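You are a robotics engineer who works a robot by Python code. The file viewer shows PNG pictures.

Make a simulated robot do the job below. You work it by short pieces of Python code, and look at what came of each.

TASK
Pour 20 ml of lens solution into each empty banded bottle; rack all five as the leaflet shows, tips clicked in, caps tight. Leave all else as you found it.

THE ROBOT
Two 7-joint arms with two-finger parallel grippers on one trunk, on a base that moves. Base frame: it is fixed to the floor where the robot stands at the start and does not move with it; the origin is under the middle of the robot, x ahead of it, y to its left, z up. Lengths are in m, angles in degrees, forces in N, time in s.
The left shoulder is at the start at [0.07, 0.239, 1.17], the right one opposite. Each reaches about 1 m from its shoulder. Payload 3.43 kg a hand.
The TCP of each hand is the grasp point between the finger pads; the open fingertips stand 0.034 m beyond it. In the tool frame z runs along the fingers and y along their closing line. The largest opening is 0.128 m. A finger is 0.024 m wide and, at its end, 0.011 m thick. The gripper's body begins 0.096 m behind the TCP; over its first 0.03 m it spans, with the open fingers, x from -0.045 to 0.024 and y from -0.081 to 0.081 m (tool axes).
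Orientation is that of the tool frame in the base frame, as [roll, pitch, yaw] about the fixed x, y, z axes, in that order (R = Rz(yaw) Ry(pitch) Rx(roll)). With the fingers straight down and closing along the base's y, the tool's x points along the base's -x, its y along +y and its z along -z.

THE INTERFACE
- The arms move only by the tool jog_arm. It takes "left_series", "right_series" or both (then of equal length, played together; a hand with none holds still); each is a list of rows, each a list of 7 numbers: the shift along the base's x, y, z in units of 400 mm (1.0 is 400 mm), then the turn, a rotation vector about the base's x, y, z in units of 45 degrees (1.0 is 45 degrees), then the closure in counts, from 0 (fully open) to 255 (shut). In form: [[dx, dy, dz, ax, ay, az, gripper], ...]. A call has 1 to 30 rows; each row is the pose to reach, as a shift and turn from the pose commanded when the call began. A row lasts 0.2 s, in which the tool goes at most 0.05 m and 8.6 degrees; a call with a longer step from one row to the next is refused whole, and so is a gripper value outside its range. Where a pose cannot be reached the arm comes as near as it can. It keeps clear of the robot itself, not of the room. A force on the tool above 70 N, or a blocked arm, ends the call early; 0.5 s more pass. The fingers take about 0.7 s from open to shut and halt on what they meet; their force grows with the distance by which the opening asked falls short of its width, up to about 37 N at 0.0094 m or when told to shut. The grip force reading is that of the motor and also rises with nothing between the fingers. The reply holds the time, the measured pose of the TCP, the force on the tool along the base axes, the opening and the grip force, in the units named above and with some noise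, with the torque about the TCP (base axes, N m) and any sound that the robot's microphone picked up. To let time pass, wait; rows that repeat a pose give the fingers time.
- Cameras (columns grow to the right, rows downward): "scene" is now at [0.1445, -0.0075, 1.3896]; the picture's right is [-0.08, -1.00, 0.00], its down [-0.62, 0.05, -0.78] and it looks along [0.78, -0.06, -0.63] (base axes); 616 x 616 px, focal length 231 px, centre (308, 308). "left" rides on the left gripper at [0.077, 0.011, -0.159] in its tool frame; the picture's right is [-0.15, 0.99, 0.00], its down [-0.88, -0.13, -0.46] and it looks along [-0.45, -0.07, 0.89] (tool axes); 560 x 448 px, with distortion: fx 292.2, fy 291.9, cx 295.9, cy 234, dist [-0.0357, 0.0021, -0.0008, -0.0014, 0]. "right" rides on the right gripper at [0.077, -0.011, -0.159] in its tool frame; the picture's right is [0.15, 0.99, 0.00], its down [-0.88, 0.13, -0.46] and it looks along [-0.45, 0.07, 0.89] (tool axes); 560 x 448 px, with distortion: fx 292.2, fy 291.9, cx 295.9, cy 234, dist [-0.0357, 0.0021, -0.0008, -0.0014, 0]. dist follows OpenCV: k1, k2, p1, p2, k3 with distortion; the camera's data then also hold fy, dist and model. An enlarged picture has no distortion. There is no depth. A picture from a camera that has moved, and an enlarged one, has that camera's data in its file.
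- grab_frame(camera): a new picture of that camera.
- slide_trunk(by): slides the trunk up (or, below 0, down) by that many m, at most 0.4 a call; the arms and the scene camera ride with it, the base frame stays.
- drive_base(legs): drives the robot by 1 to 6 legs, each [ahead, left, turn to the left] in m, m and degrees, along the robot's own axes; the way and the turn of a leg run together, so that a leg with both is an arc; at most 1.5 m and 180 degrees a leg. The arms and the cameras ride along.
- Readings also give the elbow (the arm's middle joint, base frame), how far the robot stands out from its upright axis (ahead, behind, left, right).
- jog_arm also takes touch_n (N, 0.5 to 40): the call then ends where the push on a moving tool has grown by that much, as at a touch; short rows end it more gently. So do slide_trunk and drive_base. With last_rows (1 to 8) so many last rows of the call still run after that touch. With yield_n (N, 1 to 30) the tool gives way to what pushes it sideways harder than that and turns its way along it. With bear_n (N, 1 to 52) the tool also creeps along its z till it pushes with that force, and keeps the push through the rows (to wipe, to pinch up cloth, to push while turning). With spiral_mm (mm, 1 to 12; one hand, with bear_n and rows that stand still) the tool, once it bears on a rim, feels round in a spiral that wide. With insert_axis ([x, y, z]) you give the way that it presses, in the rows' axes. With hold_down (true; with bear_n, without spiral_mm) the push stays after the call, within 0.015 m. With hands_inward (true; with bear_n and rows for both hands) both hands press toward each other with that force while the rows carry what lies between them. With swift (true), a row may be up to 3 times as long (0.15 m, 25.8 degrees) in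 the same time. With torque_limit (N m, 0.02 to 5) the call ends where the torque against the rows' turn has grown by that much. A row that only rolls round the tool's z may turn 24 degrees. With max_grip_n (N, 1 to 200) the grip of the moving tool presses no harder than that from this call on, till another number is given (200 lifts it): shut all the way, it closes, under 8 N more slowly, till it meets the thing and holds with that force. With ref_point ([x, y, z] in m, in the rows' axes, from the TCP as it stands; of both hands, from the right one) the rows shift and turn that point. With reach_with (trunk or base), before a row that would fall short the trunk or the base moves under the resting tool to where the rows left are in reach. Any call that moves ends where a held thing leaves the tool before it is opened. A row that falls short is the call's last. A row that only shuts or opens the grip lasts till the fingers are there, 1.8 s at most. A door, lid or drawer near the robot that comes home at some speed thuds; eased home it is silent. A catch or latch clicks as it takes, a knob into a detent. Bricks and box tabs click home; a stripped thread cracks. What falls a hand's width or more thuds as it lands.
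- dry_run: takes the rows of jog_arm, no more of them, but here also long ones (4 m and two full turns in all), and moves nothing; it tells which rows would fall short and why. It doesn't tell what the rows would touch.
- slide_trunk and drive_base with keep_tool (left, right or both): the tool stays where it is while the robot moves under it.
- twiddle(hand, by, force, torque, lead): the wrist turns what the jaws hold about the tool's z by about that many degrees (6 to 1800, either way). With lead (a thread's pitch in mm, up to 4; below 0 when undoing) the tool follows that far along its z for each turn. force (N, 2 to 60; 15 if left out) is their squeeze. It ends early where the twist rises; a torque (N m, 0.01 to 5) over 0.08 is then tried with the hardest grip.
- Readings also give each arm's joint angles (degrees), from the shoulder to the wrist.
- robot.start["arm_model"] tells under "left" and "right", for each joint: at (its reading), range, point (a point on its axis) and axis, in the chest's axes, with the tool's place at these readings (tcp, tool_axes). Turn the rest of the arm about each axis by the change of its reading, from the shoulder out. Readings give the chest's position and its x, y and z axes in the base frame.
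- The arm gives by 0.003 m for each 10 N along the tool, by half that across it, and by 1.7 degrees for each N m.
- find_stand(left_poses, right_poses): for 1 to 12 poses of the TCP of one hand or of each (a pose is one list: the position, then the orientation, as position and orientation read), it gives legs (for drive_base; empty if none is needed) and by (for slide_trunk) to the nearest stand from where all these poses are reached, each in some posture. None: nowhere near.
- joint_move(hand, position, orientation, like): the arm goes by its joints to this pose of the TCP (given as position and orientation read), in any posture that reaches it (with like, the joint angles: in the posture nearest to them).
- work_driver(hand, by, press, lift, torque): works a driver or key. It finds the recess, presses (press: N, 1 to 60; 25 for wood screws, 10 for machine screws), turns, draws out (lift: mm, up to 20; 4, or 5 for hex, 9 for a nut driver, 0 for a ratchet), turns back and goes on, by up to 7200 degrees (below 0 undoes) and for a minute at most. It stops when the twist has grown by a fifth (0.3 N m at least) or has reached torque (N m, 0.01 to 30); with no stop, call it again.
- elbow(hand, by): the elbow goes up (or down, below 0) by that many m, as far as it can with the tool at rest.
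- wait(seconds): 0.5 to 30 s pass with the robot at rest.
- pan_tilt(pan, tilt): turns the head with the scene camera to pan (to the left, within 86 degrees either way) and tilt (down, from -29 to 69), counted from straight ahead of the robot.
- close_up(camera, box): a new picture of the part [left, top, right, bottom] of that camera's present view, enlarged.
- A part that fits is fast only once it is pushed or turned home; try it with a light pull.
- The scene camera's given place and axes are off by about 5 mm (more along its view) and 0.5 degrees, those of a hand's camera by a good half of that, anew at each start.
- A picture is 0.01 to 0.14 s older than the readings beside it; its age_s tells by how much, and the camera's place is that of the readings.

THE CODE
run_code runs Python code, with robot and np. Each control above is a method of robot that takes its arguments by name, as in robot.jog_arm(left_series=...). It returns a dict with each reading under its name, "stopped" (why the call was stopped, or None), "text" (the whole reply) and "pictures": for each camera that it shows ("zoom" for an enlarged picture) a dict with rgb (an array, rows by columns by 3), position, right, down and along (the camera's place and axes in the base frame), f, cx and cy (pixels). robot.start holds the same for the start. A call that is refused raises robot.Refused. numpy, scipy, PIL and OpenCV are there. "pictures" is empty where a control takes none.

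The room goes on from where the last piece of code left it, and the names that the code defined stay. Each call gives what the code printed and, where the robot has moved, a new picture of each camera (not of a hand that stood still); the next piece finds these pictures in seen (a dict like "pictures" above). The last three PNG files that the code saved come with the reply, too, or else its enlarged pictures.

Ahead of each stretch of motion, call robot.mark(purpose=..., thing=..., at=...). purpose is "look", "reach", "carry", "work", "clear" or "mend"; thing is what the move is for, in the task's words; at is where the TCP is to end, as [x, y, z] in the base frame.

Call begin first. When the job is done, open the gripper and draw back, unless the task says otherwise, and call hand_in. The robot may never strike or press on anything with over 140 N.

Request:
begin()

```text
The code runs in /workdir/runs/start0.
t: 0.0
left_position: [0.6996, 0.244, 1.0495]
left_orientation: [180.0, -0.1, 179.9]
left_wrist_force: [-0.4, -0.1, 0.9]
left_torque: [-0.03, 0.01, -0.02]
left_gripper_width: 0.1278
left_grasp_force: 0.1
left_joint angles: [84.4, 30.8, -59.8, 78.7, 78.8, -115.4, 44.0]
left_elbow: [0.4532, 0.4356, 1.1485]
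right_position: [0.4611, -0.249, 0.9934]
right_orientation: [-180.0, -0.1, 180.0]
right_wrist_force: [0.1, -1.0, -0.7]
right_torque: [0.03, -0.04, 0.02]
right_gripper_width: 0.1281
right_grasp_force: 0.0
right_joint angles: [70.5, 47.8, -53.1, 130.3, -85.9, 115.2, -100.9]
right_elbow: [0.3654, -0.5395, 1.0845]
trunk travel left (down, up): [-0.65, 0.29]
robot x, y, heading: [0.0002, -0.0003, 0.1]
stands out: [0.758, 0.299, 0.522, 0.623]
chest position: [0.0049, -0.0003, 1.1687]
chest axes: [[1.0, 0.0, -0.0044], [0.0, 1.0, 0.0003], [0.0044, -0.0003, 1.0]]
head pan, tilt: [-4.6, 38.5]
at 0 s; pictures: scene, right, left
```

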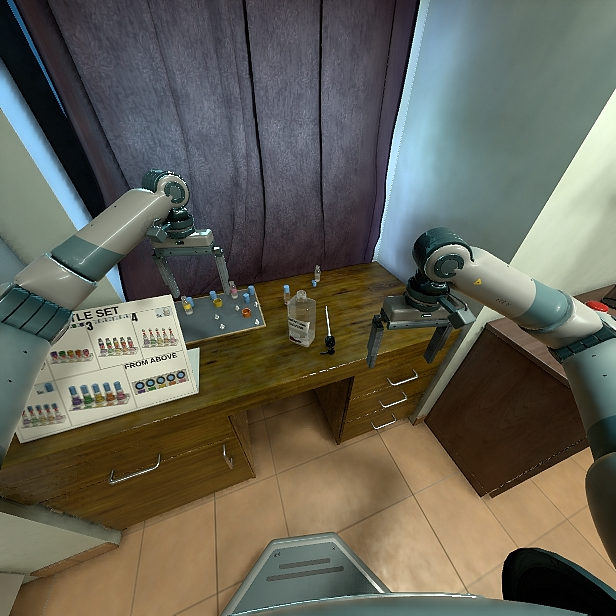

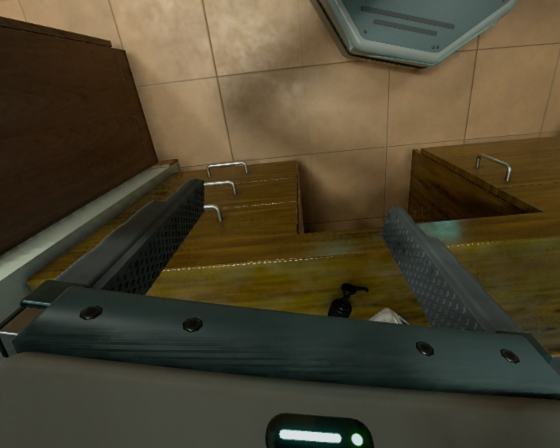

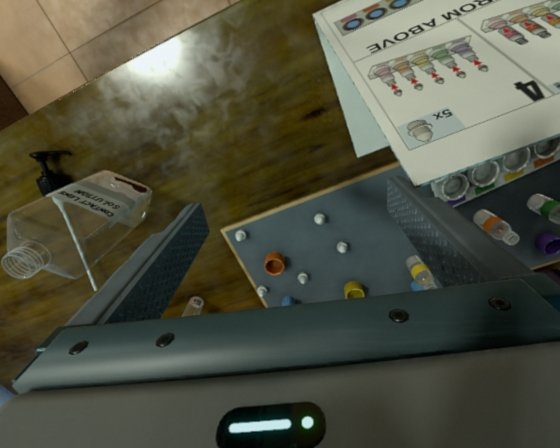

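```python
import json
print({k:(v if k not in('pictures','text') else None) for k,v in robot.start.items()})
from PIL import Image
def cu(cam,box,name):
    r=robot.close_up(camera=cam,box=box)
    p=r['pictures']['zoom']
    Image.fromarray(p['rgb']).save(name)
    print(name,p['rgb'].shape,{k:v for k,v in p.items() if k!='rgb'})
    return p
z1=cu('scene',[10,280,210,450],'z1.png')
z2=cu('scene',[165,255,345,375],'z2.png')
z3=cu('left',[300,0,560,300],'z3.png')
```

```text
{'stopped': None, 'text': None, 't': 0.0, 'left_position': [0.6996, 0.244, 1.0495], 'left_orientation': [180.0, -0.1, 179.9], 'left_wrist_force': [-0.4, -0.1, 0.9], 'left_torque': [-0.03, 0.01, -0.02], 'left_gripper_width': 0.1278, 'left_grasp_force': 0.1, 'left_joint angles': [84.4, 30.8, -59.8, 78.7, 78.8, -115.4, 44.0], 'left_elbow': [0.4532, 0.4356, 1.1485], 'right_position': [0.4611, -0.249, 0.9934], 'right_orientation': [-180.0, -0.1, 180.0], 'right_wrist_force': [0.1, -1.0, -0.7], 'right_torque': [0.03, -0.04, 0.02], 'right_gripper_width': 0.1281, 'right_grasp_force': 0.0, 'right_joint angles': [70.5, 47.8, -53.1, 130.3, -85.9, 115.2, -100.9], 'right_elbow': [0.3654, -0.5395, 1.0845], 'trunk travel left (down, up)': [-0.65, 0.29], 'robot x, y, heading': [0.0002, -0.0003, 0.1], 'stands out': [0.758, 0.299, 0.522, 0.623], 'chest position': [0.0049, -0.0003, 1.1687], 'chest axes': [[1.0, 0.0, -0.0044], [0.0, 1.0, 0.0003], [0.0044, -0.0003, 1.0]], 'head pan, tilt': [-4.6, 38.5], 'pictures': None, 'arm_model': {'left': {'at': [84.35, 30.79, -59.84, 78.68, 78.83, -115.4, 44.03], 'range': [[-66.0, 170.0], [-23.0, 147.0], [-147.0, 147.0], [2.0, 144.0], [-164.0, 164.0], [-115.0, 115.0], [-172.0, 172.0]], 'point': [[0.0649, 0.1636, 0.0006], [0.0649, 0.2398, 0.0006], [0.1748, 0.3056, -0.0098], [0.4472,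 0.4348, -0.0191], [0.5411, 0.3883, 0.0221], [0.689, 0.2446, 0.1214], [0.6894, 0.2446, 0.0664]], 'axis': [[0.0, -1.0, 0.0003], [0.094, 0.0003, 0.9956], [-0.8553, -0.5118, 0.0809], [0.1747, -0.4318, -0.8849], [-0.6462, 0.6278, -0.4339], [-0.695, -0.719, -0.0053], [-0.0077, 0.0001, 1.0]], 'slides': [False, False, False, False, False, False, False], 'tcp': [0.6908, 0.2446, -0.1146], 'tool_axes': [[-1.0, -0.0001, -0.0077], [-0.0001, 1.0, -0.0001], [0.0077, -0.0001, -1.0]]}, 'right': {'at': [70.5, 47.85, -53.08, 130.34, -85.93, 115.18, -100.87], 'range': [[-66.0, 170.0], [-23.0, 147.0], [-147.0, 147.0], [2.0, 144.0], [-164.0, 164.0], [-115.0, 115.0], [-172.0, 172.0]], 'point': [[0.0649, -0.163, 0.0007], [0.0649, -0.2391, 0.0007], [0.1463, -0.3344, -0.0277], [0.361, -0.5392, -0.0818], [0.4108, -0.4506, -0.0336], [0.4491, -0.2471, 0.064], [0.4496, -0.2471, 0.009]], 'axis': [[0.0, -1.0, 0.0003], [-0.3296, -0.0003, -0.9441], [0.6336, -0.7414, -0.221], [-0.1569, -0.4028, 0.9017], [0.1673, 0.889, 0.4262], [-0.982, 0.1885, -0.0078], [0.0079, -0.0006, -1.0]], 'slides': [False, False, False, False, False, False, False], 'tcp': [0.451, -0.2472, -0.172], 'tool_axes': [[-1.0, -0.0001, -0.0079], [-0.0001, 1.0, -0.0006], [0.0079, -0.0006, -1.0]]}}}
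z1.png (616, 616, 3) {'position': array([ 0.1445, -0.0075,  1.3896]), 'right': array([-7.980e-02, -9.968e-01,  1.000e-04]), 'down': array([-0.6239,  0.0499, -0.7799]), 'along': array([ 0.7774, -0.0623, -0.6259]), 'f': 711.6, 'cx': 917.8, 'cy': 132.4, 'age_s': 0.107}
z2.png (616, 616, 3) {'position': array([ 0.1445, -0.0075,  1.3896]), 'right': array([-7.980e-02, -9.968e-01,  1.000e-04]), 'down': array([-0.6239,  0.0499, -0.7799]), 'along': array([ 0.7774, -0.0623, -0.6259]), 'f': 790.6, 'cx': 489.4, 'cy': 284.0, 'age_s': 0.107}
z3.png (445, 560, 3) {'position': array([0.6233, 0.2552, 1.2092]), 'right': array([ 1.463e-01,  9.892e-01, -7.000e-04]), 'down': array([ 0.8816, -0.1301,  0.4537]), 'along': array([ 0.4487, -0.0669, -0.8911]), 'f': 412.1, 'cx': 118.6, 'cy': 348.5, 'age_s': 0.099}
at 0 s; pictures: z1.png, z2.png, z3.png
```

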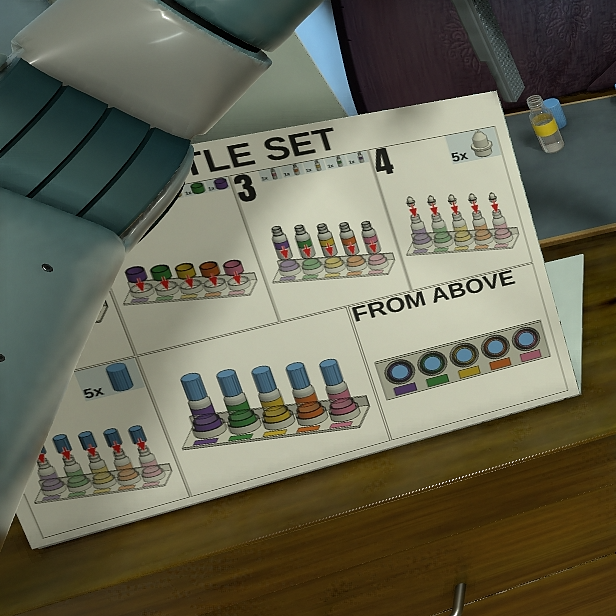

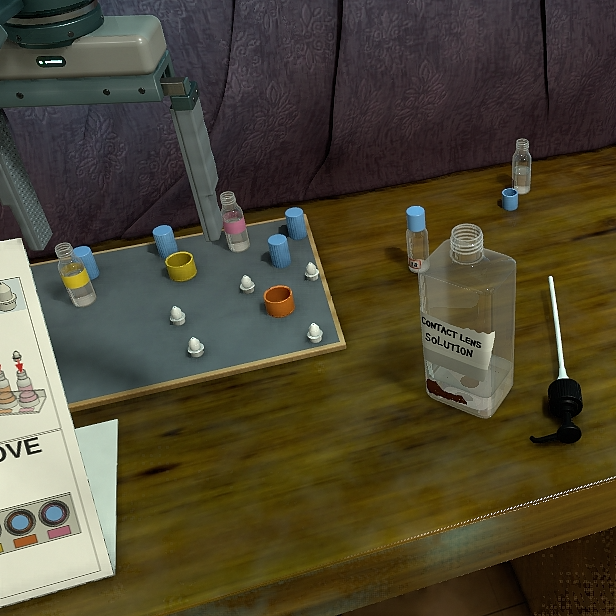

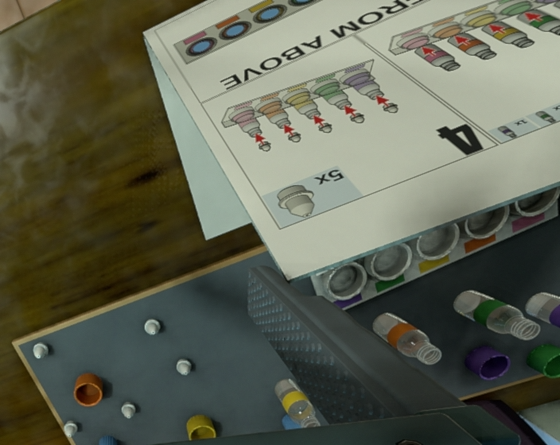

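```python
z1=cu('scene',[40,300,140,400],'z1.png')
z2=cu('scene',[100,290,200,410],'z2.png')
z3=cu('left',[400,100,560,300],'z3.png')
```

```text
z1.png (616, 616, 3) {'position': array([ 0.1445, -0.0075,  1.3896]), 'right': array([-7.980e-02, -9.968e-01,  1.000e-04]), 'down': array([-0.6239,  0.0499, -0.7799]), 'along': array([ 0.7774, -0.0623, -0.6259]), 'f': 1423.2, 'cx': 1650.9, 'cy': 49.3, 'age_s': 0.107}
z2.png (616, 616, 3) {'position': array([ 0.1445, -0.0075,  1.3896]), 'right': array([-7.980e-02, -9.968e-01,  1.000e-04]), 'down': array([-0.6239,  0.0499, -0.7799]), 'along': array([ 0.7774, -0.0623, -0.6259]), 'f': 1186.0, 'cx': 1119.1, 'cy': 92.4, 'age_s': 0.107}
z3.png (445, 560, 3) {'position': array([0.6233, 0.2552, 1.2092]), 'right': array([ 1.463e-01,  9.892e-01, -7.000e-04]), 'down': array([ 0.8816, -0.1301,  0.4537]), 'along': array([ 0.4487, -0.0669, -0.8911]), 'f': 626.0, 'cx': -110.5, 'cy': 298.4, 'age_s': 0.099}
at 0 s; pictures: z1.png, z2.png, z3.png
```

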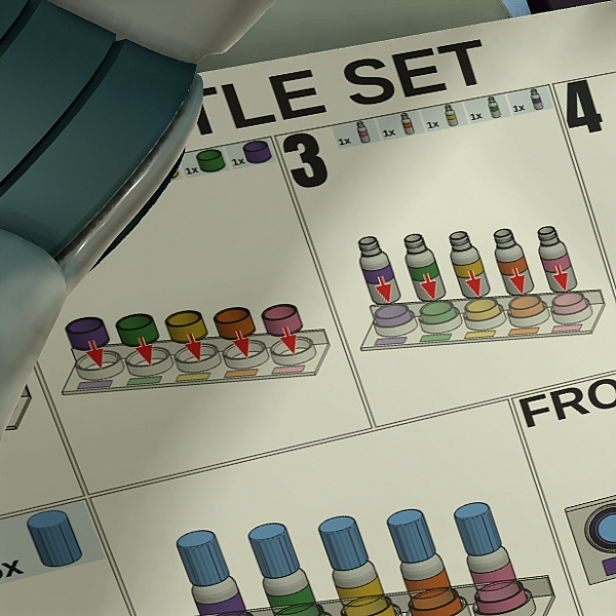

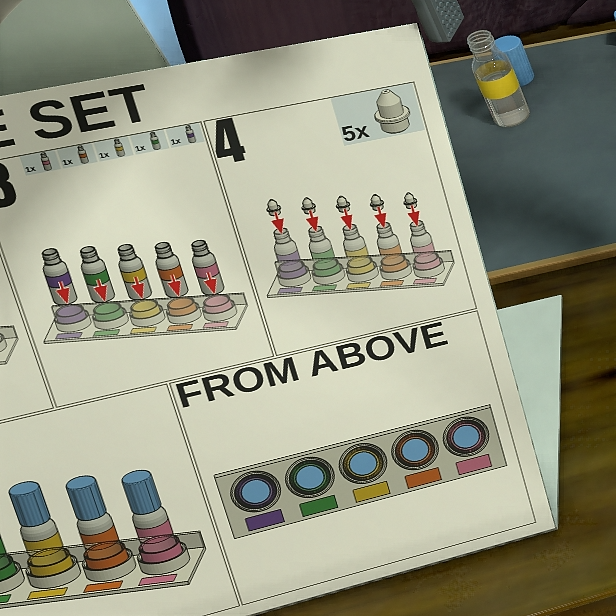

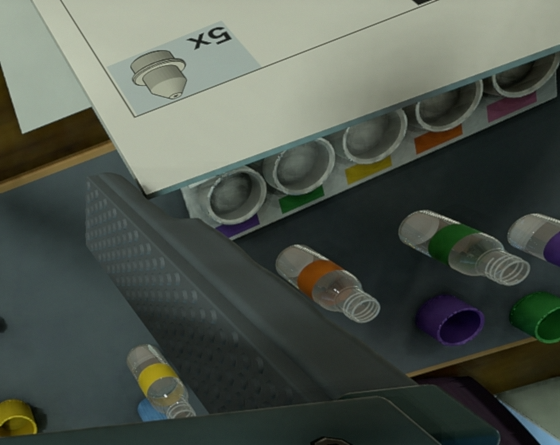

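```python
import cv2
from scipy.spatial.transform import Rotation as Rot
from PIL import ImageDraw
np.set_printoptions(precision=4,suppress=True,linewidth=150)
def ray(p,u,v):
    fx=p['f']; fy=p.get('fy',fx)
    if p.get('dist') is not None and np.any(np.array(p['dist'])!=0):
        K=np.array([[fx,0,p['cx']],[0,fy,p['cy']],[0,0,1.]])
        xy=cv2.undistortPoints(np.array([[[u,v]]],float),K,np.array(p['dist'],float))[0,0]
    else: xy=np.array([(u-p['cx'])/fx,(v-p['cy'])/fy])
    d=np.array(p['right'])*xy[0]+np.array(p['down'])*xy[1]+np.array(p['along'])
    return np.array(p['position'],float),d/np.linalg.norm(d)
def proj(p,X):
    X=np.atleast_2d(np.array(X,float))-np.array(p['position'])
    c=np.stack([X@np.array(p['right']),X@np.array(p['down']),X@np.array(p['along'])],1)
    fx=p['f']; fy=p.get('fy',fx)
    K=np.array([[fx,0,p['cx']],[0,fy,p['cy']],[0,0,1.]])
    d=np.array(p['dist'],float) if p.get('dist') is not None else np.zeros(5)
    return cv2.projectPoints(c,np.zeros(3),np.zeros(3),K,d)[0][:,0].squeeze()
def onz(p,u,v,z):
    o,d=ray(p,u,v); return o+d*(z-o[2])/d[2]
def tri(*obs):
    A=np.zeros((3,3));b=np.zeros(3);rs=[]
    for p,u,v in obs:
        o,d=ray(p,u,v);M=np.eye(3)-np.outer(d,d);A+=M;b+=M@o;rs.append((o,M))
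    X=np.linalg.solve(A,b)
    return X,[round(float(np.linalg.norm(M@(X-o))),4) for o,M in rs]
P0=robot.start['pictures']
print({k:v for k,v in P0['left'].items() if k!='rgb'})
a=cu('scene',[200,275,275,350],'z1.png')
b=cu('left',[210,180,390,320],'z2.png')
c=cu('scene',[270,255,360,365],'z3.png')
```

```text
{'position': array([0.6233, 0.2552, 1.2092]), 'right': array([ 0.1463,  0.9892, -0.0007]), 'down': array([ 0.8816, -0.1301,  0.4537]), 'along': array([ 0.4487, -0.0669, -0.8911]), 'f': 292.2, 'cx': 295.9, 'cy': 234.0, 'fy': 291.9, 'dist': array([-0.0357,  0.0021, -0.0008, -0.0014,  0.    ]), 'model': 'radial', 'age_s': 0.099}
z1.png (616, 616, 3) {'position': array([ 0.1445, -0.0075,  1.3896]), 'right': array([-0.0798, -0.9968,  0.0001]), 'down': array([-0.6239,  0.0499, -0.7799]), 'along': array([ 0.7774, -0.0623, -0.6259]), 'f': 1897.5, 'cx': 887.0, 'cy': 271.0, 'age_s': 0.107}
z2.png (445, 560, 3) {'position': array([0.6233, 0.2552, 1.2092]), 'right': array([ 0.1463,  0.9892, -0.0007]), 'down': array([ 0.8816, -0.1301,  0.4537]), 'along': array([ 0.4487, -0.0669, -0.8911]), 'f': 902.8, 'cx': 266.6, 'cy': 172.4, 'age_s': 0.099}
z3.png (616, 616, 3) {'position': array([ 0.1445, -0.0075,  1.3896]), 'right': array([-0.0798, -0.9968,  0.0001]), 'down': array([-0.6239,  0.0499, -0.7799]), 'along': array([ 0.7774, -0.0623, -0.6259]), 'f': 1293.8, 'cx': 268.8, 'cy': 296.8, 'age_s': 0.107}
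at 0 s; pictures: z1.png, z2.png, z3.png
```

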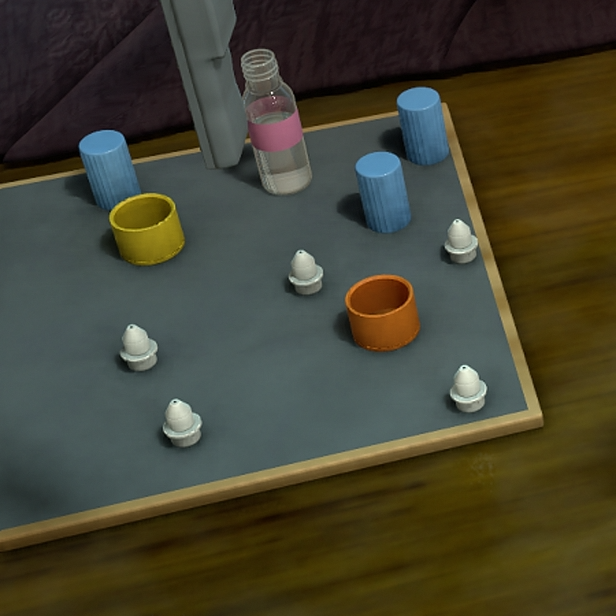

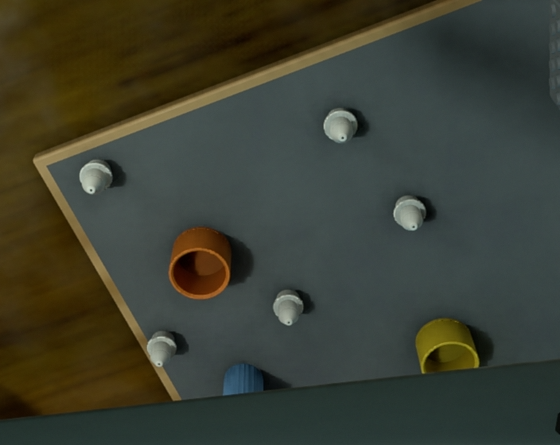

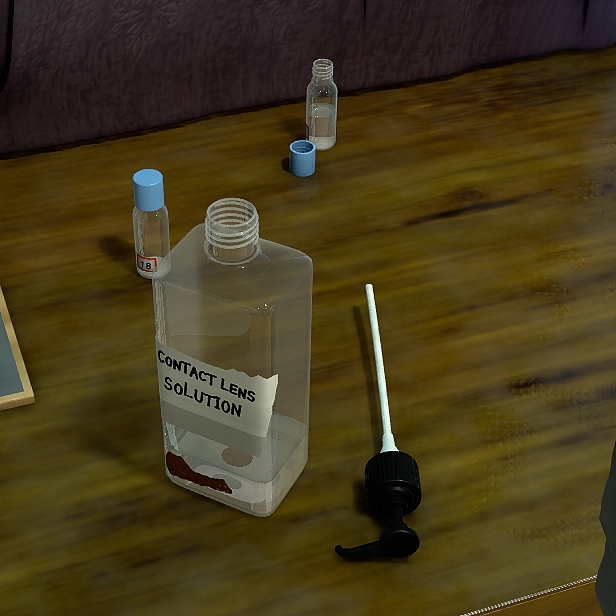

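```python
pairs={'tipA':((467,368),(92,191)),'tipB':((177,401),(342,137)),'tipC':((132,327),(413,227)),'tipD':((302,252),(288,322)),'tipE':((458,222),(161,363)),
'orange rim':((380,296),(199,273)),'corner':((543,417),(33,159))}
for k,(s,l) in pairs.items(): print(k,tri((a,*s),(b,*l)))
d=cu('left',[0,140,170,310],'z1.png')
e=cu('scene',[275,280,335,355],'z2.png')
f=cu('scene',[170,275,250,335],'z3.png')
```

```text
tipA (array([0.8271, 0.1347, 0.7962]), [0.0021, 0.0021])
tipB (array([0.8167, 0.2665, 0.7938]), [0.0022, 0.0022])
tipC (array([0.8743, 0.299 , 0.793 ]), [0.0033, 0.0033])
tipD (array([0.9217, 0.2248, 0.7982]), [0.0033, 0.0033])
tipE (array([0.9389, 0.149 , 0.7993]), [0.0027, 0.0027])
orange rim (array([0.883 , 0.1814, 0.798 ]), [0.0029, 0.0029])
corner (array([0.8148, 0.1011, 0.7735]), [0.002, 0.002])
z1.png (445, 560, 3) {'position': array([0.6233, 0.2552, 1.2092]), 'right': array([ 0.1463,  0.9892, -0.0007]), 'down': array([ 0.8816, -0.1301,  0.4537]), 'along': array([ 0.4487, -0.0669, -0.8911]), 'f': 737.0, 'cx': 789.0, 'cy': 245.6, 'age_s': 0.099}
z2.png (616, 616, 3) {'position': array([ 0.1445, -0.0075,  1.3896]), 'right': array([-0.0798, -0.9968,  0.0001]), 'down': array([-0.6239,  0.0499, -0.7799]), 'along': array([ 0.7774, -0.0623, -0.6259]), 'f': 1897.5, 'cx': 332.6, 'cy': 230.0, 'age_s': 0.107}
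z3.png (616, 616, 3) {'position': array([ 0.1445, -0.0075,  1.3896]), 'right': array([-0.0798, -0.9968,  0.0001]), 'down': array([-0.6239,  0.0499, -0.7799]), 'along': array([ 0.7774, -0.0623, -0.6259]), 'f': 1778.9, 'cx': 1062.6, 'cy': 331.1, 'age_s': 0.107}
at 0 s; pictures: z1.png, z2.png, z3.png
```

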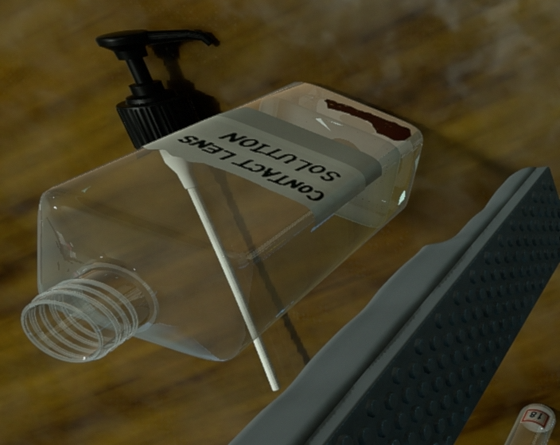

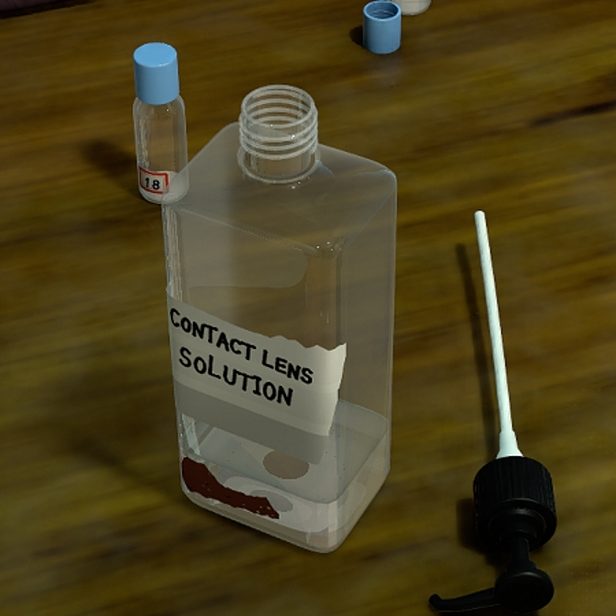

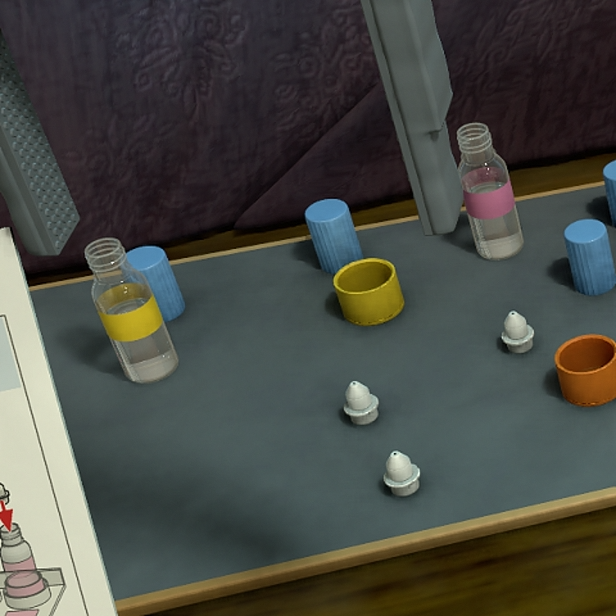

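```python
S=P0['scene'];L=P0['left']
print('mouth',tri((e,279,113),(d,60,332)))
print('pump tube end',tri((e,479,213),(d,276,389)))
for n,uv in dict(e1=(0,447),e2=(230,405),e3=(360,362),e4=(440,335),back1=(373,262),back2=(262,282)).items(): print(n,onz(S,*uv,0.765))
zz=cu('left',[400,100,560,300],'z3.png')
print('leaflet top right corner',tri((z2,417,23),(zz,147,195)))
zl=cu('left',[300,0,560,300],'z2.png')
print('leaflet bottom right',tri((z2,557,528),(zl,144,31)), 'stand', tri((z2,562,296),(zl,205,240)))
print('leaflet bottom left',onz(S,21,442,0.77))
for n,uv in dict(orange=(303,270),green=(426,229),purple=(535,235),pcup=(440,315),gcup=(535,315),ybot=(145,362)).items(): print(n,onz(zz,*uv,0.775))
for n,uv in dict(s1=(236,195),s2=(305,165),s3=(376,135),s4=(449,103)).items(): print(n,onz(zz,*uv,0.79))
for n,uv in dict(yb=(150,362),pb=(498,242),cap1=(163,305),cap2=(340,260),ycup=(372,304),cap3=(594,278)).items(): print(n,onz(f,*uv,0.775))
print('cap4',onz(a,427,150,0.775))
for n,uv in dict(c1=(182,497),c2=(328,553),c3=(391,478),b18=(163,190),cap=(383,42)).items(): print(n,onz(e,*uv,0.768))
```

```text
mouth (array([ 0.7338, -0.0354,  0.9767]), [0.0029, 0.0029])
pump tube end (array([ 0.8862, -0.1413,  0.8002]), [0.0013, 0.0013])
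e1 [0.4344 0.732  0.765 ]
e2 [0.4998 0.1859 0.765 ]
e3 [ 0.6187 -0.22    0.765 ]
e4 [ 0.7185 -0.5529  0.765 ]
back1 [ 1.3115 -0.4757  0.765 ]
back2 [1.1468 0.1441 0.765 ]
z3.png (445, 560, 3) {'position': array([0.6233, 0.2552, 1.2092]), 'right': array([ 0.1463,  0.9892, -0.0007]), 'down': array([ 0.8816, -0.1301,  0.4537]), 'along': array([ 0.4487, -0.0669, -0.8911]), 'f': 626.0, 'cx': -110.5, 'cy': 298.4, 'age_s': 0.099}
leaflet top right corner (array([0.6946, 0.327 , 1.019 ]), [0.0007, 0.0007])
z2.png (445, 560, 3) {'position': array([0.6233, 0.2552, 1.2092]), 'right': array([ 0.1463,  0.9892, -0.0007]), 'down': array([ 0.8816, -0.1301,  0.4537]), 'along': array([ 0.4487, -0.0669, -0.8911]), 'f': 412.1, 'cx': 118.6, 'cy': 348.5, 'age_s': 0.099}
leaflet bottom right (array([0.5449, 0.2873, 0.7654]), [0.0018, 0.0018]) stand (array([0.7325, 0.3347, 0.7593]), [0.0019, 0.0019])
leaflet bottom left [0.4402 0.6849 0.77  ]
orange [0.8639 0.5372 0.775 ]
green [0.8429 0.6218 0.775 ]
purple [0.8596 0.7026 0.775 ]
pcup [0.9198 0.6498 0.775 ]
gcup [0.9307 0.7239 0.775 ]
ybot [0.9305 0.4214 0.775 ]
s1 [0.7899 0.473  0.79  ]
s2 [0.7751 0.5171 0.79  ]
s3 [0.7612 0.5606 0.79  ]
s4 [0.7467 0.6032 0.79  ]
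yb [0.9206 0.4249 0.775 ]
pb [1.0179 0.256  0.775 ]
cap1 [0.9715 0.4336 0.775 ]
cap2 [1.0071 0.3445 0.775 ]
ycup [0.9631 0.3167 0.775 ]
cap3 [0.9778 0.1952 0.775 ]
cap4 [1.0368 0.1804 0.775 ]
c1 [0.7326 0.0126 0.768 ]
c2 [ 0.6946 -0.0496  0.768 ]
c3 [ 0.7367 -0.0813  0.768 ]
b18 [0.9581 0.0188 0.768 ]
cap [ 1.0929 -0.1137  0.768 ]
at 0 s; pictures: z3.png, z2.png
```

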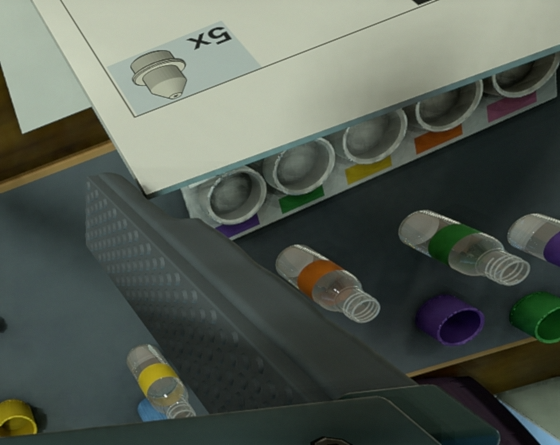

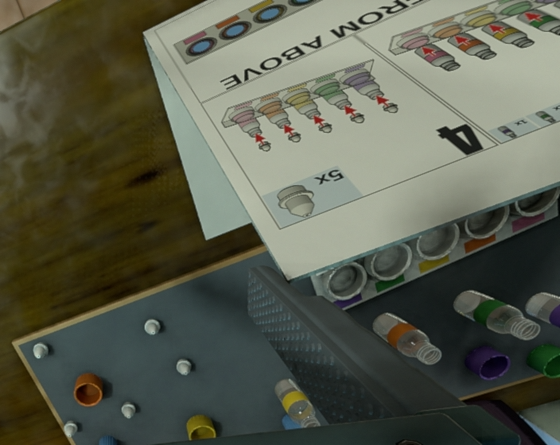

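```python
R0=P0['right']
g=cu('scene',[100,340,440,616],'z1.png')
h=cu('right',[150,0,560,330],'z2.png')
n_=np.array([np.cos(np.radians(15)),np.sin(np.radians(15)),0]);t_=np.array([-n_[1],n_[0],0])
def nt(X): X=np.array(X); return np.array([X@n_,X@t_,X[2]]).round(4)
for k,(s,r) in dict(baseR=((335,533),(350,55)),baseL=((272,540),(430,67)),kneeR=((337,443),(298,162)),kneeL=((255,477),(413,150)),hand1=((394,417),(208,166))).items():
    X,e_=tri((S,*s),(R0,*r)); print(k,X,nt(X),e_)
for n,uv in dict(e1=(0,470),e2=(230,405),e3=(360,362),e4=(440,335),back1=(373,262),back2=(262,282)).items(): print(n,nt(onz(S,*uv,0.765)))
```

```text
z1.png (616, 616, 3) {'position': array([ 0.1445, -0.0075,  1.3896]), 'right': array([-0.0798, -0.9968,  0.0001]), 'down': array([-0.6239,  0.0499, -0.7799]), 'along': array([ 0.7774, -0.0623, -0.6259]), 'f': 418.6, 'cx': 376.8, 'cy': 58.0, 'age_s': 0.107}
z2.png (445, 560, 3) {'position': array([ 0.3814, -0.2595,  1.1524]), 'right': array([-0.1458,  0.9893, -0.0001]), 'down': array([0.8808, 0.1299, 0.4554]), 'along': array([ 0.4505,  0.0664, -0.8903]), 'f': 374.9, 'cx': 196.5, 'cy': 317.0, 'age_s': 0.092}
baseR [ 0.2812 -0.1196  0.2027] [ 0.2407 -0.1884  0.2027] [0.0009, 0.0009]
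baseL [0.2776 0.1094 0.2195] [0.2965 0.0339 0.2195] [0.0031, 0.0031]
kneeR [ 0.6456 -0.2096  0.0306] [ 0.5693 -0.3695  0.0306] [0.0058, 0.0058]
kneeL [ 0.5371  0.2273 -0.0033] [ 0.5776  0.0805 -0.0033] [0.0026, 0.0026]
hand1 [ 0.6485 -0.4829  0.2633] [ 0.5015 -0.6343  0.2633] [0.0145, 0.0145]
e1 [0.5466 0.5634 0.765 ]
e2 [0.5309 0.0502 0.765 ]
e3 [ 0.5407 -0.3727  0.765 ]
e4 [ 0.5509 -0.72    0.765 ]
back1 [ 1.1437 -0.7989  0.765 ]
back2 [ 1.145  -0.1576  0.765 ]
at 0 s; pictures: z1.png, z2.png
```

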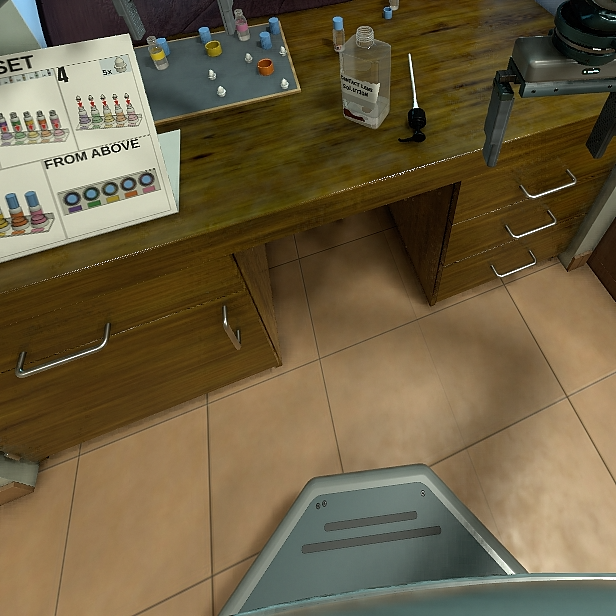

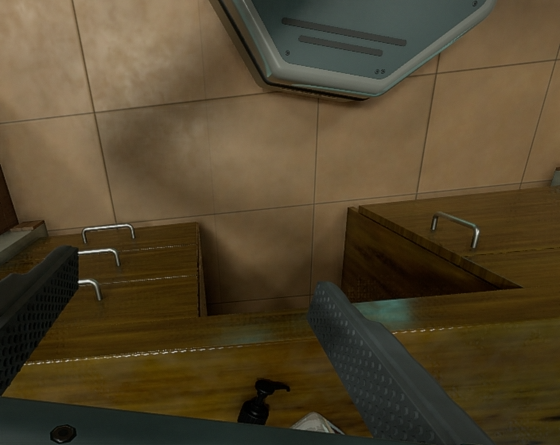

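```python
for n,uv in dict(w1=(120,545),w2=(22,583),w3=(118,532),cab=(487,497),cab2=(423,420)).items(): print(n,onz(S,*uv,0.0),nt(onz(S,*uv,0.0)))
robot.mark(purpose='look',thing='the room left of the desk and the leaflet',at=[0.6996,0.244,1.0495])
r=robot.pan_tilt(pan=42,tilt=38)
print(r['text'])
```

```text
w1 [0.3416 0.7721 0.    ] [0.5298 0.6574 0.    ]
w2 [0.2638 1.0931 0.    ] [0.5377 0.9876 0.    ]
w3 [0.3838 0.8028 0.    ] [0.5785 0.6761 0.    ]
cab [ 0.37   -0.8803  0.    ] [ 0.1295 -0.9461  0.    ]
cab2 [ 0.7468 -0.7471  0.    ] [ 0.528  -0.9149  0.    ]
t: 1.5
left_position: [0.6999, 0.2438, 1.0495]
left_orientation: [180.0, -0.1, 179.9]
left_wrist_force: [0.1, 0.0, 0.0]
left_torque: [0.01, -0.02, 0.01]
left_gripper_width: 0.1278
left_grasp_force: 0.1
left_joint angles: [84.4, 30.7, -59.9, 78.5, 78.8, -115.4, 44.0]
left_elbow: [0.4543, 0.4316, 1.1504]
right_position: [0.4612, -0.2493, 0.9935]
right_orientation: [-180.0, -0.2, 180.0]
right_wrist_force: [-0.8, -0.7, 0.5]
right_torque: [-0.02, -0.01, -0.02]
right_gripper_width: 0.1281
right_grasp_force: 0.0
right_joint angles: [70.5, 47.9, -53.1, 130.3, -85.9, 115.2, -100.9]
right_elbow: [0.3654, -0.5395, 1.0845]
trunk travel left (down, up): [-0.65, 0.29]
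robot x, y, heading: [0.0002, -0.0003, 0.1]
stands out: [0.759, 0.299, 0.521, 0.623]
chest position: [0.0049, -0.0003, 1.1687]
chest axes: [[1.0, 0.0, -0.0044], [0.0, 1.0, 0.0003], [0.0044, -0.0003, 1.0]]
head pan, tilt: [41.9, 38.0]
at 2 s; pictures: scene
```

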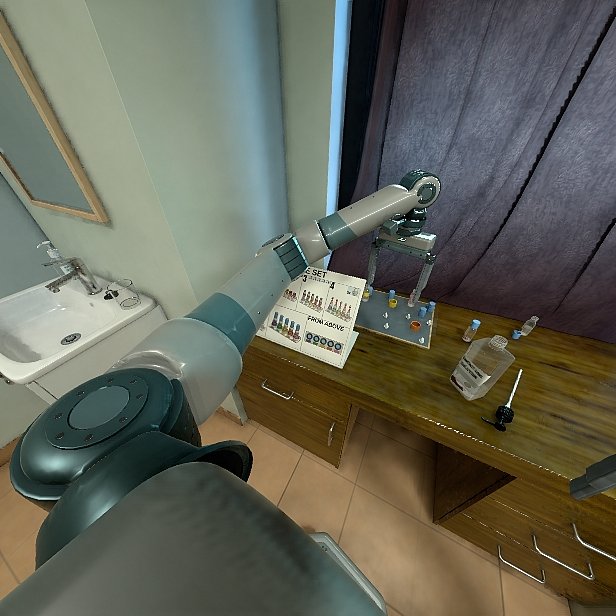

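```python
S2=seen['scene']
for n,uv in dict(wallfoot=(246,424),w2=(218,410),sinkfoot=(170,400)).items(): print(n,nt(onz(S2,*uv,0.0)))
w=cu('scene',[170,200,370,450],'z1.png')
AM=robot.start['arm_model']
def fk(hand,q,chest=None):
    m=AM[hand]; T=np.eye(4); pts=[]
    for i in range(7):
        p=np.array(m['point'][i]); a=np.array(m['axis'][i]); a=a/np.linalg.norm(a)
        pts.append((T@np.r_[p,1])[:3])
        R=Rot.from_rotvec(a*np.radians(q[i]-m['at'][i])).as_matrix()
        Ti=np.eye(4);Ti[:3,:3]=R;Ti[:3,3]=p-R@p
        T=T@Ti
    T0=np.eye(4);T0[:3,:3]=np.array(m['tool_axes']).T;T0[:3,3]=m['tcp']
    T=T@T0; pts=np.array(pts)
    if chest is not None:
        T=chest@T; pts=(chest[:3,:3]@pts.T).T+chest[:3,3]
    return T,pts
def chestT(r):
    T=np.eye(4);T[:3,:3]=np.array(r['chest axes']).T;T[:3,3]=r['chest position'];return T
for hd in('left','right'):
    T,pts=fk(hd,robot.start[hd+'_joint angles'],chestT(robot.start)); print(T,pts,np.linalg.norm(pts[3]-pts[1]),np.linalg.norm(pts[5]-pts[3]))
import inspect
print([m for m in dir(robot) if not m.startswith('_')])
```

```text
wallfoot [0.5466 0.6532 0.    ]
w2 [0.5364 0.8646 0.    ]
sinkfoot [0.4466 1.191  0.    ]
z1.png (616, 616, 3) {'position': array([0.1224, 0.0591, 1.3904]), 'right': array([ 0.6678, -0.7444, -0.0031]), 'down': array([-0.4621, -0.4113, -0.7857]), 'along': array([ 0.5835,  0.5261, -0.6186]), 'f': 569.3, 'cx': 401.6, 'cy': 266.1, 'age_s': 0.109}
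[[-1.      0.0003  0.005   0.6954]
 [ 0.0003  1.      0.      0.2444]
 [-0.005   0.     -1.      1.0519]
 [ 0.      0.      0.      1.    ]] [[0.0698 0.1633 1.1691]
 [0.0698 0.2395 1.1691]
 [0.1797 0.3053 1.1583]
 [0.452  0.4346 1.1481]
 [0.546  0.3881 1.189 ]
 [0.6942 0.2444 1.2879]
 [0.6945 0.2444 1.2329]] 0.4296149713191744 0.33820876876232653
[[-1.     -0.0011  0.0024  0.4551]
 [-0.0011  1.     -0.0004 -0.2472]
 [-0.0024 -0.0004 -1.      0.9945]
 [ 0.      0.      0.      1.    ]] [[ 0.0698 -0.1633  1.1691]
 [ 0.0698 -0.2394  1.169 ]
 [ 0.1512 -0.3346  1.1402]
 [ 0.3658 -0.5392  1.0851]
 [ 0.4158 -0.4506  1.133 ]
 [ 0.4545 -0.2471  1.2306]
 [ 0.4547 -0.2471  1.1756]] 0.4295853178286024 0.3381451828311861
['Refused', 'start']
at 2 s; pictures: z1.png
```

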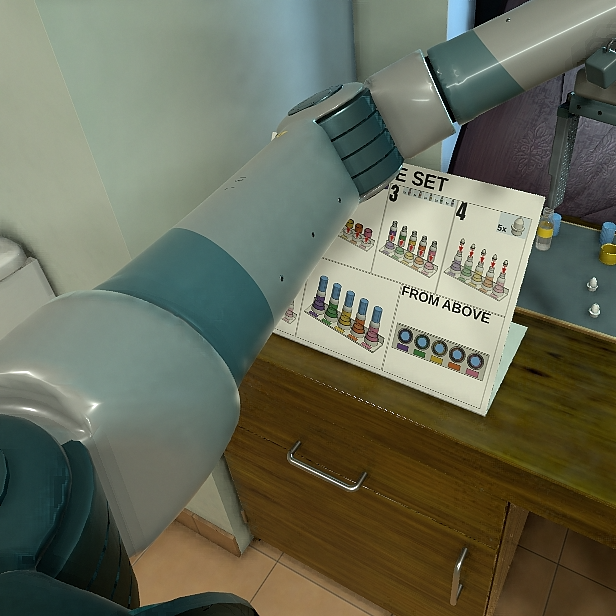

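```python
for n,uv in dict(fr=(430,464),fl=(312,478),l2=(218,615),r2=(528,574)).items(): print(n,onz(g,*uv,0.21))
for n,uv in dict(fr=(263,85),fl=(378,97),l2=(485,18),l3=(494,0),r2=(212,0)).items(): print(n,onz(h,*uv,0.21),onz(h,*uv,0.15))
for n,uv in dict(kL=(281,367),kR=(434,306)).items(): print(n,nt(onz(g,*uv,0.0)))
for n,uv in dict(kL=(349,208),kL2=(358,206),kR=(198,223)).items(): print(n,nt(onz(h,*uv,0.0)))
print(nt(onz(S2,338,470,0)),nt(onz(S2,435,523,0)))
print('handle door',tri((g,236,348),(h,437,213)),tri((g,224,306),(h,478,232)))
print('apron', nt(tri((g,233,254),(h,520,287))[0]))
def ori(R): return Rot.from_matrix(R).as_euler('xyz',degrees=True)
def Rdown(yaw_x):  # fingers down, tool x (camera side) pointing to heading yaw_x
    c,s=np.cos(np.radians(yaw_x)),np.sin(np.radians(yaw_x))
    x=np.array([c,s,0]);z=np.array([0,0,-1.]);return np.stack([x,np.cross(z,x),z],1)
def W(n,t,z): return n*n_+t*t_+np.array([0,0,z])
poses=[list(W(*p))+list(ori(Rdown(-75))) for p in [(0.88,0.256,0.815),(0.876,0.44,0.815),(1.085,0.46,0.812),(1.05,0.167,0.82),(1.05,-0.094,0.82),(0.7,-0.02,0.85)]]
print(robot.find_stand(left_poses=[[float(x) for x in p] for p in poses])['text'])
```

```text
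fr [ 0.2829 -0.1275  0.21  ]
fl [0.2817 0.1115 0.21  ]
l2 [0.1285 0.2635 0.21  ]
r2 [ 0.1293 -0.2757  0.21  ]
fr [ 0.2846 -0.1297  0.21  ] [ 0.2784 -0.1214  0.15  ]
fl [0.2699 0.1224 0.21  ] [0.2628 0.1467 0.15  ]
l2 [0.1076 0.2849 0.21  ] [0.0902 0.3195 0.15  ]
l3 [0.0785 0.2885 0.21  ] [0.0592 0.3234 0.15  ]
r2 [ 0.1595 -0.2614  0.21  ] [ 0.1454 -0.2615  0.15  ]
kL [0.5726 0.0814 0.    ]
kR [ 0.5714 -0.3843  0.    ]
kL [0.574  0.0804 0.    ]
kL2 [0.5712 0.1068 0.    ]
kR [ 0.5663 -0.3755  0.    ]
[0.5742 0.0808 0.    ] [ 0.58   -0.3775  0.    ]
handle door (array([0.472 , 0.2639, 0.3549]), [0.0027, 0.0027]) (array([0.4834, 0.2516, 0.5141]), [0.0131, 0.0131])
apron [0.5509 0.0711 0.6736]
legs: [[0.225, 0.075, 0.0], [0.0, 0.0, -30.0]]
by: -0.2
at 2 s; pictures: scene
```

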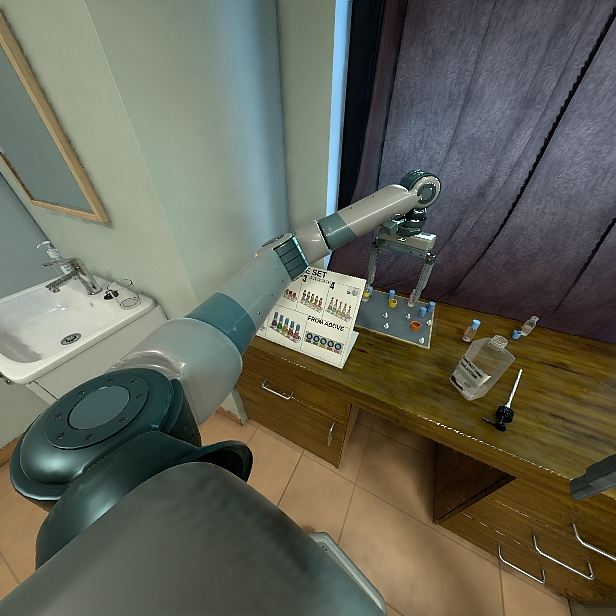

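```python
def brief(r,hands=('left','right')):
    s=f"t={r['t']} stopped={r['stopped']}"
    for h_ in hands:
        if h_+'_position' in r:
            s+=f"\n {h_}: pos={np.array(r[h_+'_position'])} nt={nt(r[h_+'_position'])} ori={r[h_+'_orientation']} F={r[h_+'_wrist_force']} T={r[h_+'_torque']} w={r[h_+'_gripper_width']} g={r[h_+'_grasp_force']}\n   q={r[h_+'_joint angles']} elbow={nt(r[h_+'_elbow'])}"
    print(s)
robot.mark(purpose='reach',thing='the banded bottles (stand at the desk)',at=[0.70,0.244,1.20])
r=robot.slide_trunk(by=0.15); brief(r)
tgt=W(0.32,-0.149,0)[:2]; th=np.radians(7.5)
al=np.array([[np.cos(th),np.sin(th)],[-np.sin(th),np.cos(th)]])@tgt/np.sinc(th/np.pi)
print(al)
r=robot.drive_base(legs=[[float(al[0]),float(al[1]),14.9]],keep_tool='left'); print(r['text']); brief(r)
r=robot.pan_tilt(pan=25,tilt=52)
```

```text
t=4.1 stopped=None
 left: pos=[0.7018 0.2445 1.1978] nt=[0.7412 0.0545 1.1978] ori=[180.0, -0.2, 179.9] F=[-0.9, -0.1, 1.0] T=[0.01, 0.0, 0.0] w=0.1278 g=0.1
   q=[84.4, 30.8, -60.0, 78.6, 78.9, -115.4, 44.0] elbow=[0.5488 0.2997 1.2976]
 right: pos=[ 0.4609 -0.2474  1.1419] nt=[ 0.3812 -0.3583  1.1419] ori=[-180.0, -0.2, 180.0] F=[0.4, -1.1, 0.3] T=[0.05, 0.01, 0.0] w=0.1281 g=0.0
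   q=[70.6, 47.9, -53.2, 130.4, -85.8, 115.1, -100.9] elbow=[ 0.2126 -0.6135  1.2343]
[ 0.3377 -0.1063]
t: 12.3
left_position: [0.7133, 0.2416, 1.198]
left_orientation: [179.8, 0.0, 179.5]
left_wrist_force: [0.2, -0.2, 0.0]
left_torque: [0.0, 0.05, 0.01]
left_gripper_width: 0.1278
left_grasp_force: 0.0
left_joint angles: [83.7, 43.0, -57.7, 134.5, 106.8, -113.2, 78.7]
left_elbow: [0.6231, 0.5363, 1.2993]
right_position: [0.8643, -0.1858, 1.1431]
right_orientation: [-180.0, -0.1, -165.7]
right_wrist_force: [-0.7, 0.2, -0.5]
right_torque: [0.0, 0.01, -0.01]
right_gripper_width: 0.1281
right_grasp_force: 0.1
right_joint angles: [71.0, 47.8, -53.0, 130.1, -85.3, 115.4, -100.8]
right_elbow: [0.8462, -0.49, 1.2354]
trunk travel left (down, up): [-0.796, 0.144]
robot x, y, heading: [0.3562, -0.0556, 14.3]
stands out: [0.507, 0.299, 0.594, 0.622]
chest position: [0.3627, -0.0582, 1.3155]
chest axes: [[0.9692, 0.2464, -0.0038], [-0.2464, 0.9692, 0.0002], [0.0038, 0.0008, 1.0]]
head pan, tilt: [41.9, 38.0]
t=12.3 stopped=None
 left: pos=[0.7133 0.2416 1.198 ] nt=[0.7515 0.0488 1.198 ] ori=[179.8, 0.0, 179.5] F=[0.2, -0.2, 0.0] T=[0.0, 0.05, 0.01] w=0.1278 g=0.0
   q=[83.7, 43.0, -57.7, 134.5, 106.8, -113.2, 78.7] elbow=[0.7407 0.3568 1.2993]
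 right: pos=[ 0.8643 -0.1858  1.1431] nt=[ 0.7868 -0.4032  1.1431] ori=[-180.0, -0.1, -165.7] F=[-0.7, 0.2, -0.5] T=[0.0, 0.01, -0.01] w=0.1281 g=0.1
   q=[71.0, 47.8, -53.0, 130.1, -85.3, 115.4, -100.8] elbow=[ 0.6905 -0.6923  1.2354]
at 14 s; pictures: scene, right, left
```

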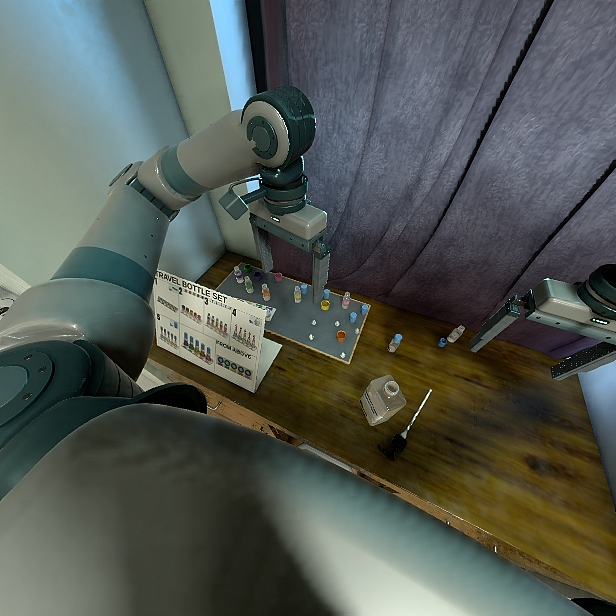

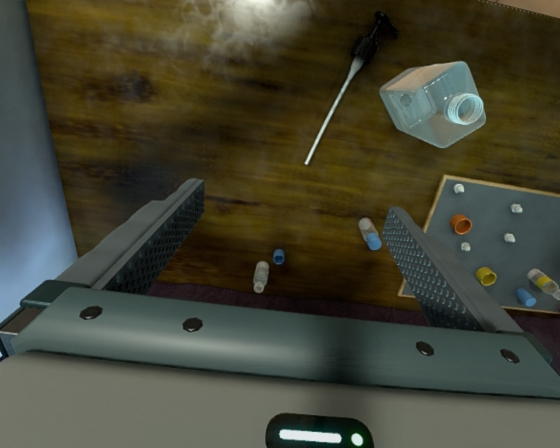

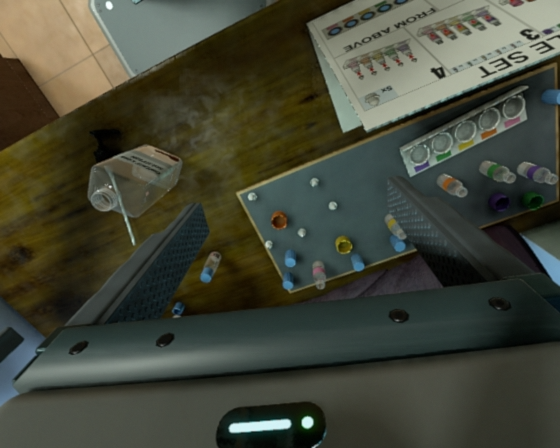

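```python
P1=dict(seen)
s1=cu('scene',[145,262,285,402],'z1.png')
s2=cu('scene',[215,245,315,345],'z2.png')
l1=cu('left',[380,60,560,230],'z3.png')
```

```text
z1.png (616, 616, 3) {'position': array([0.4714, 0.0027, 1.5159]), 'right': array([ 0.6318, -0.7751, -0.0017]), 'down': array([-0.6132, -0.4985, -0.6128]), 'along': array([ 0.4741,  0.3882, -0.7903]), 'f': 1016.5, 'cx': 717.2, 'cy': 202.4, 'age_s': 0.12}
z2.png (616, 616, 3) {'position': array([0.4714, 0.0027, 1.5159]), 'right': array([ 0.6318, -0.7751, -0.0017]), 'down': array([-0.6132, -0.4985, -0.6128]), 'along': array([ 0.4741,  0.3882, -0.7903]), 'f': 1423.2, 'cx': 572.9, 'cy': 388.1, 'age_s': 0.12}
z3.png (445, 560, 3) {'position': array([0.6366, 0.2529, 1.3578]), 'right': array([0.1562, 0.9877, 0.0031]), 'down': array([ 0.8792, -0.1404,  0.4552]), 'along': array([ 0.45  , -0.0684, -0.8904]), 'f': 731.4, 'cx': -172.2, 'cy': 455.1, 'age_s': 0.112}
at 14 s; pictures: z1.png, z2.png, z3.png
```

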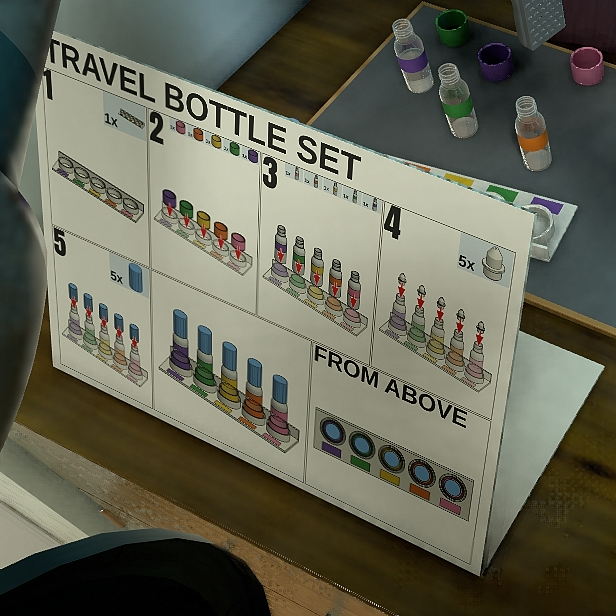

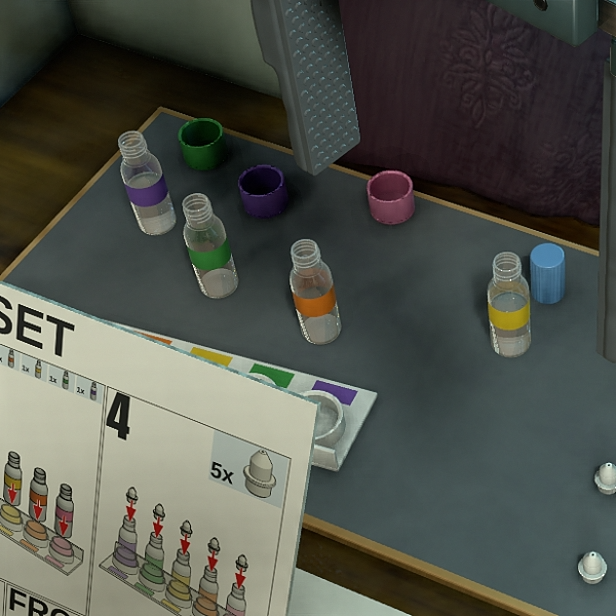

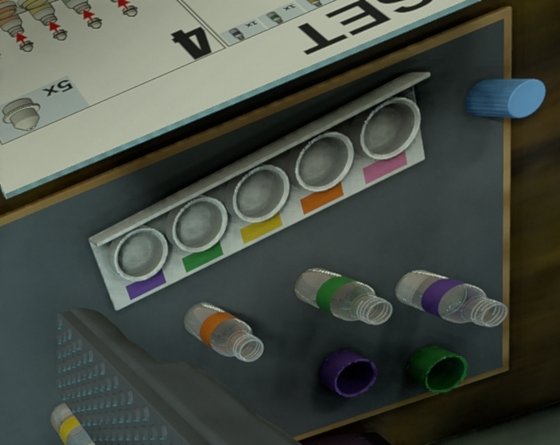

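```python
def big(cam,box,name,crop=None,scale=2):
    r=robot.close_up(camera=cam,box=box); p=r['pictures']['zoom']
    im=Image.fromarray(p['rgb'])
    if crop: im=im.crop(crop)
    im=im.resize((im.width*scale,im.height*scale),Image.LANCZOS); im.save(name); return p
s3=big('scene',[228,258,308,338],'z1.png',crop=(0,30,616,380))
l2=big('left',[430,140,560,215],'z2.png')
s4=big('scene',[285,260,365,340],'z3.png',crop=(0,130,616,430))
```

```text
at 14 s; pictures: z1.png, z2.png, z3.png
```

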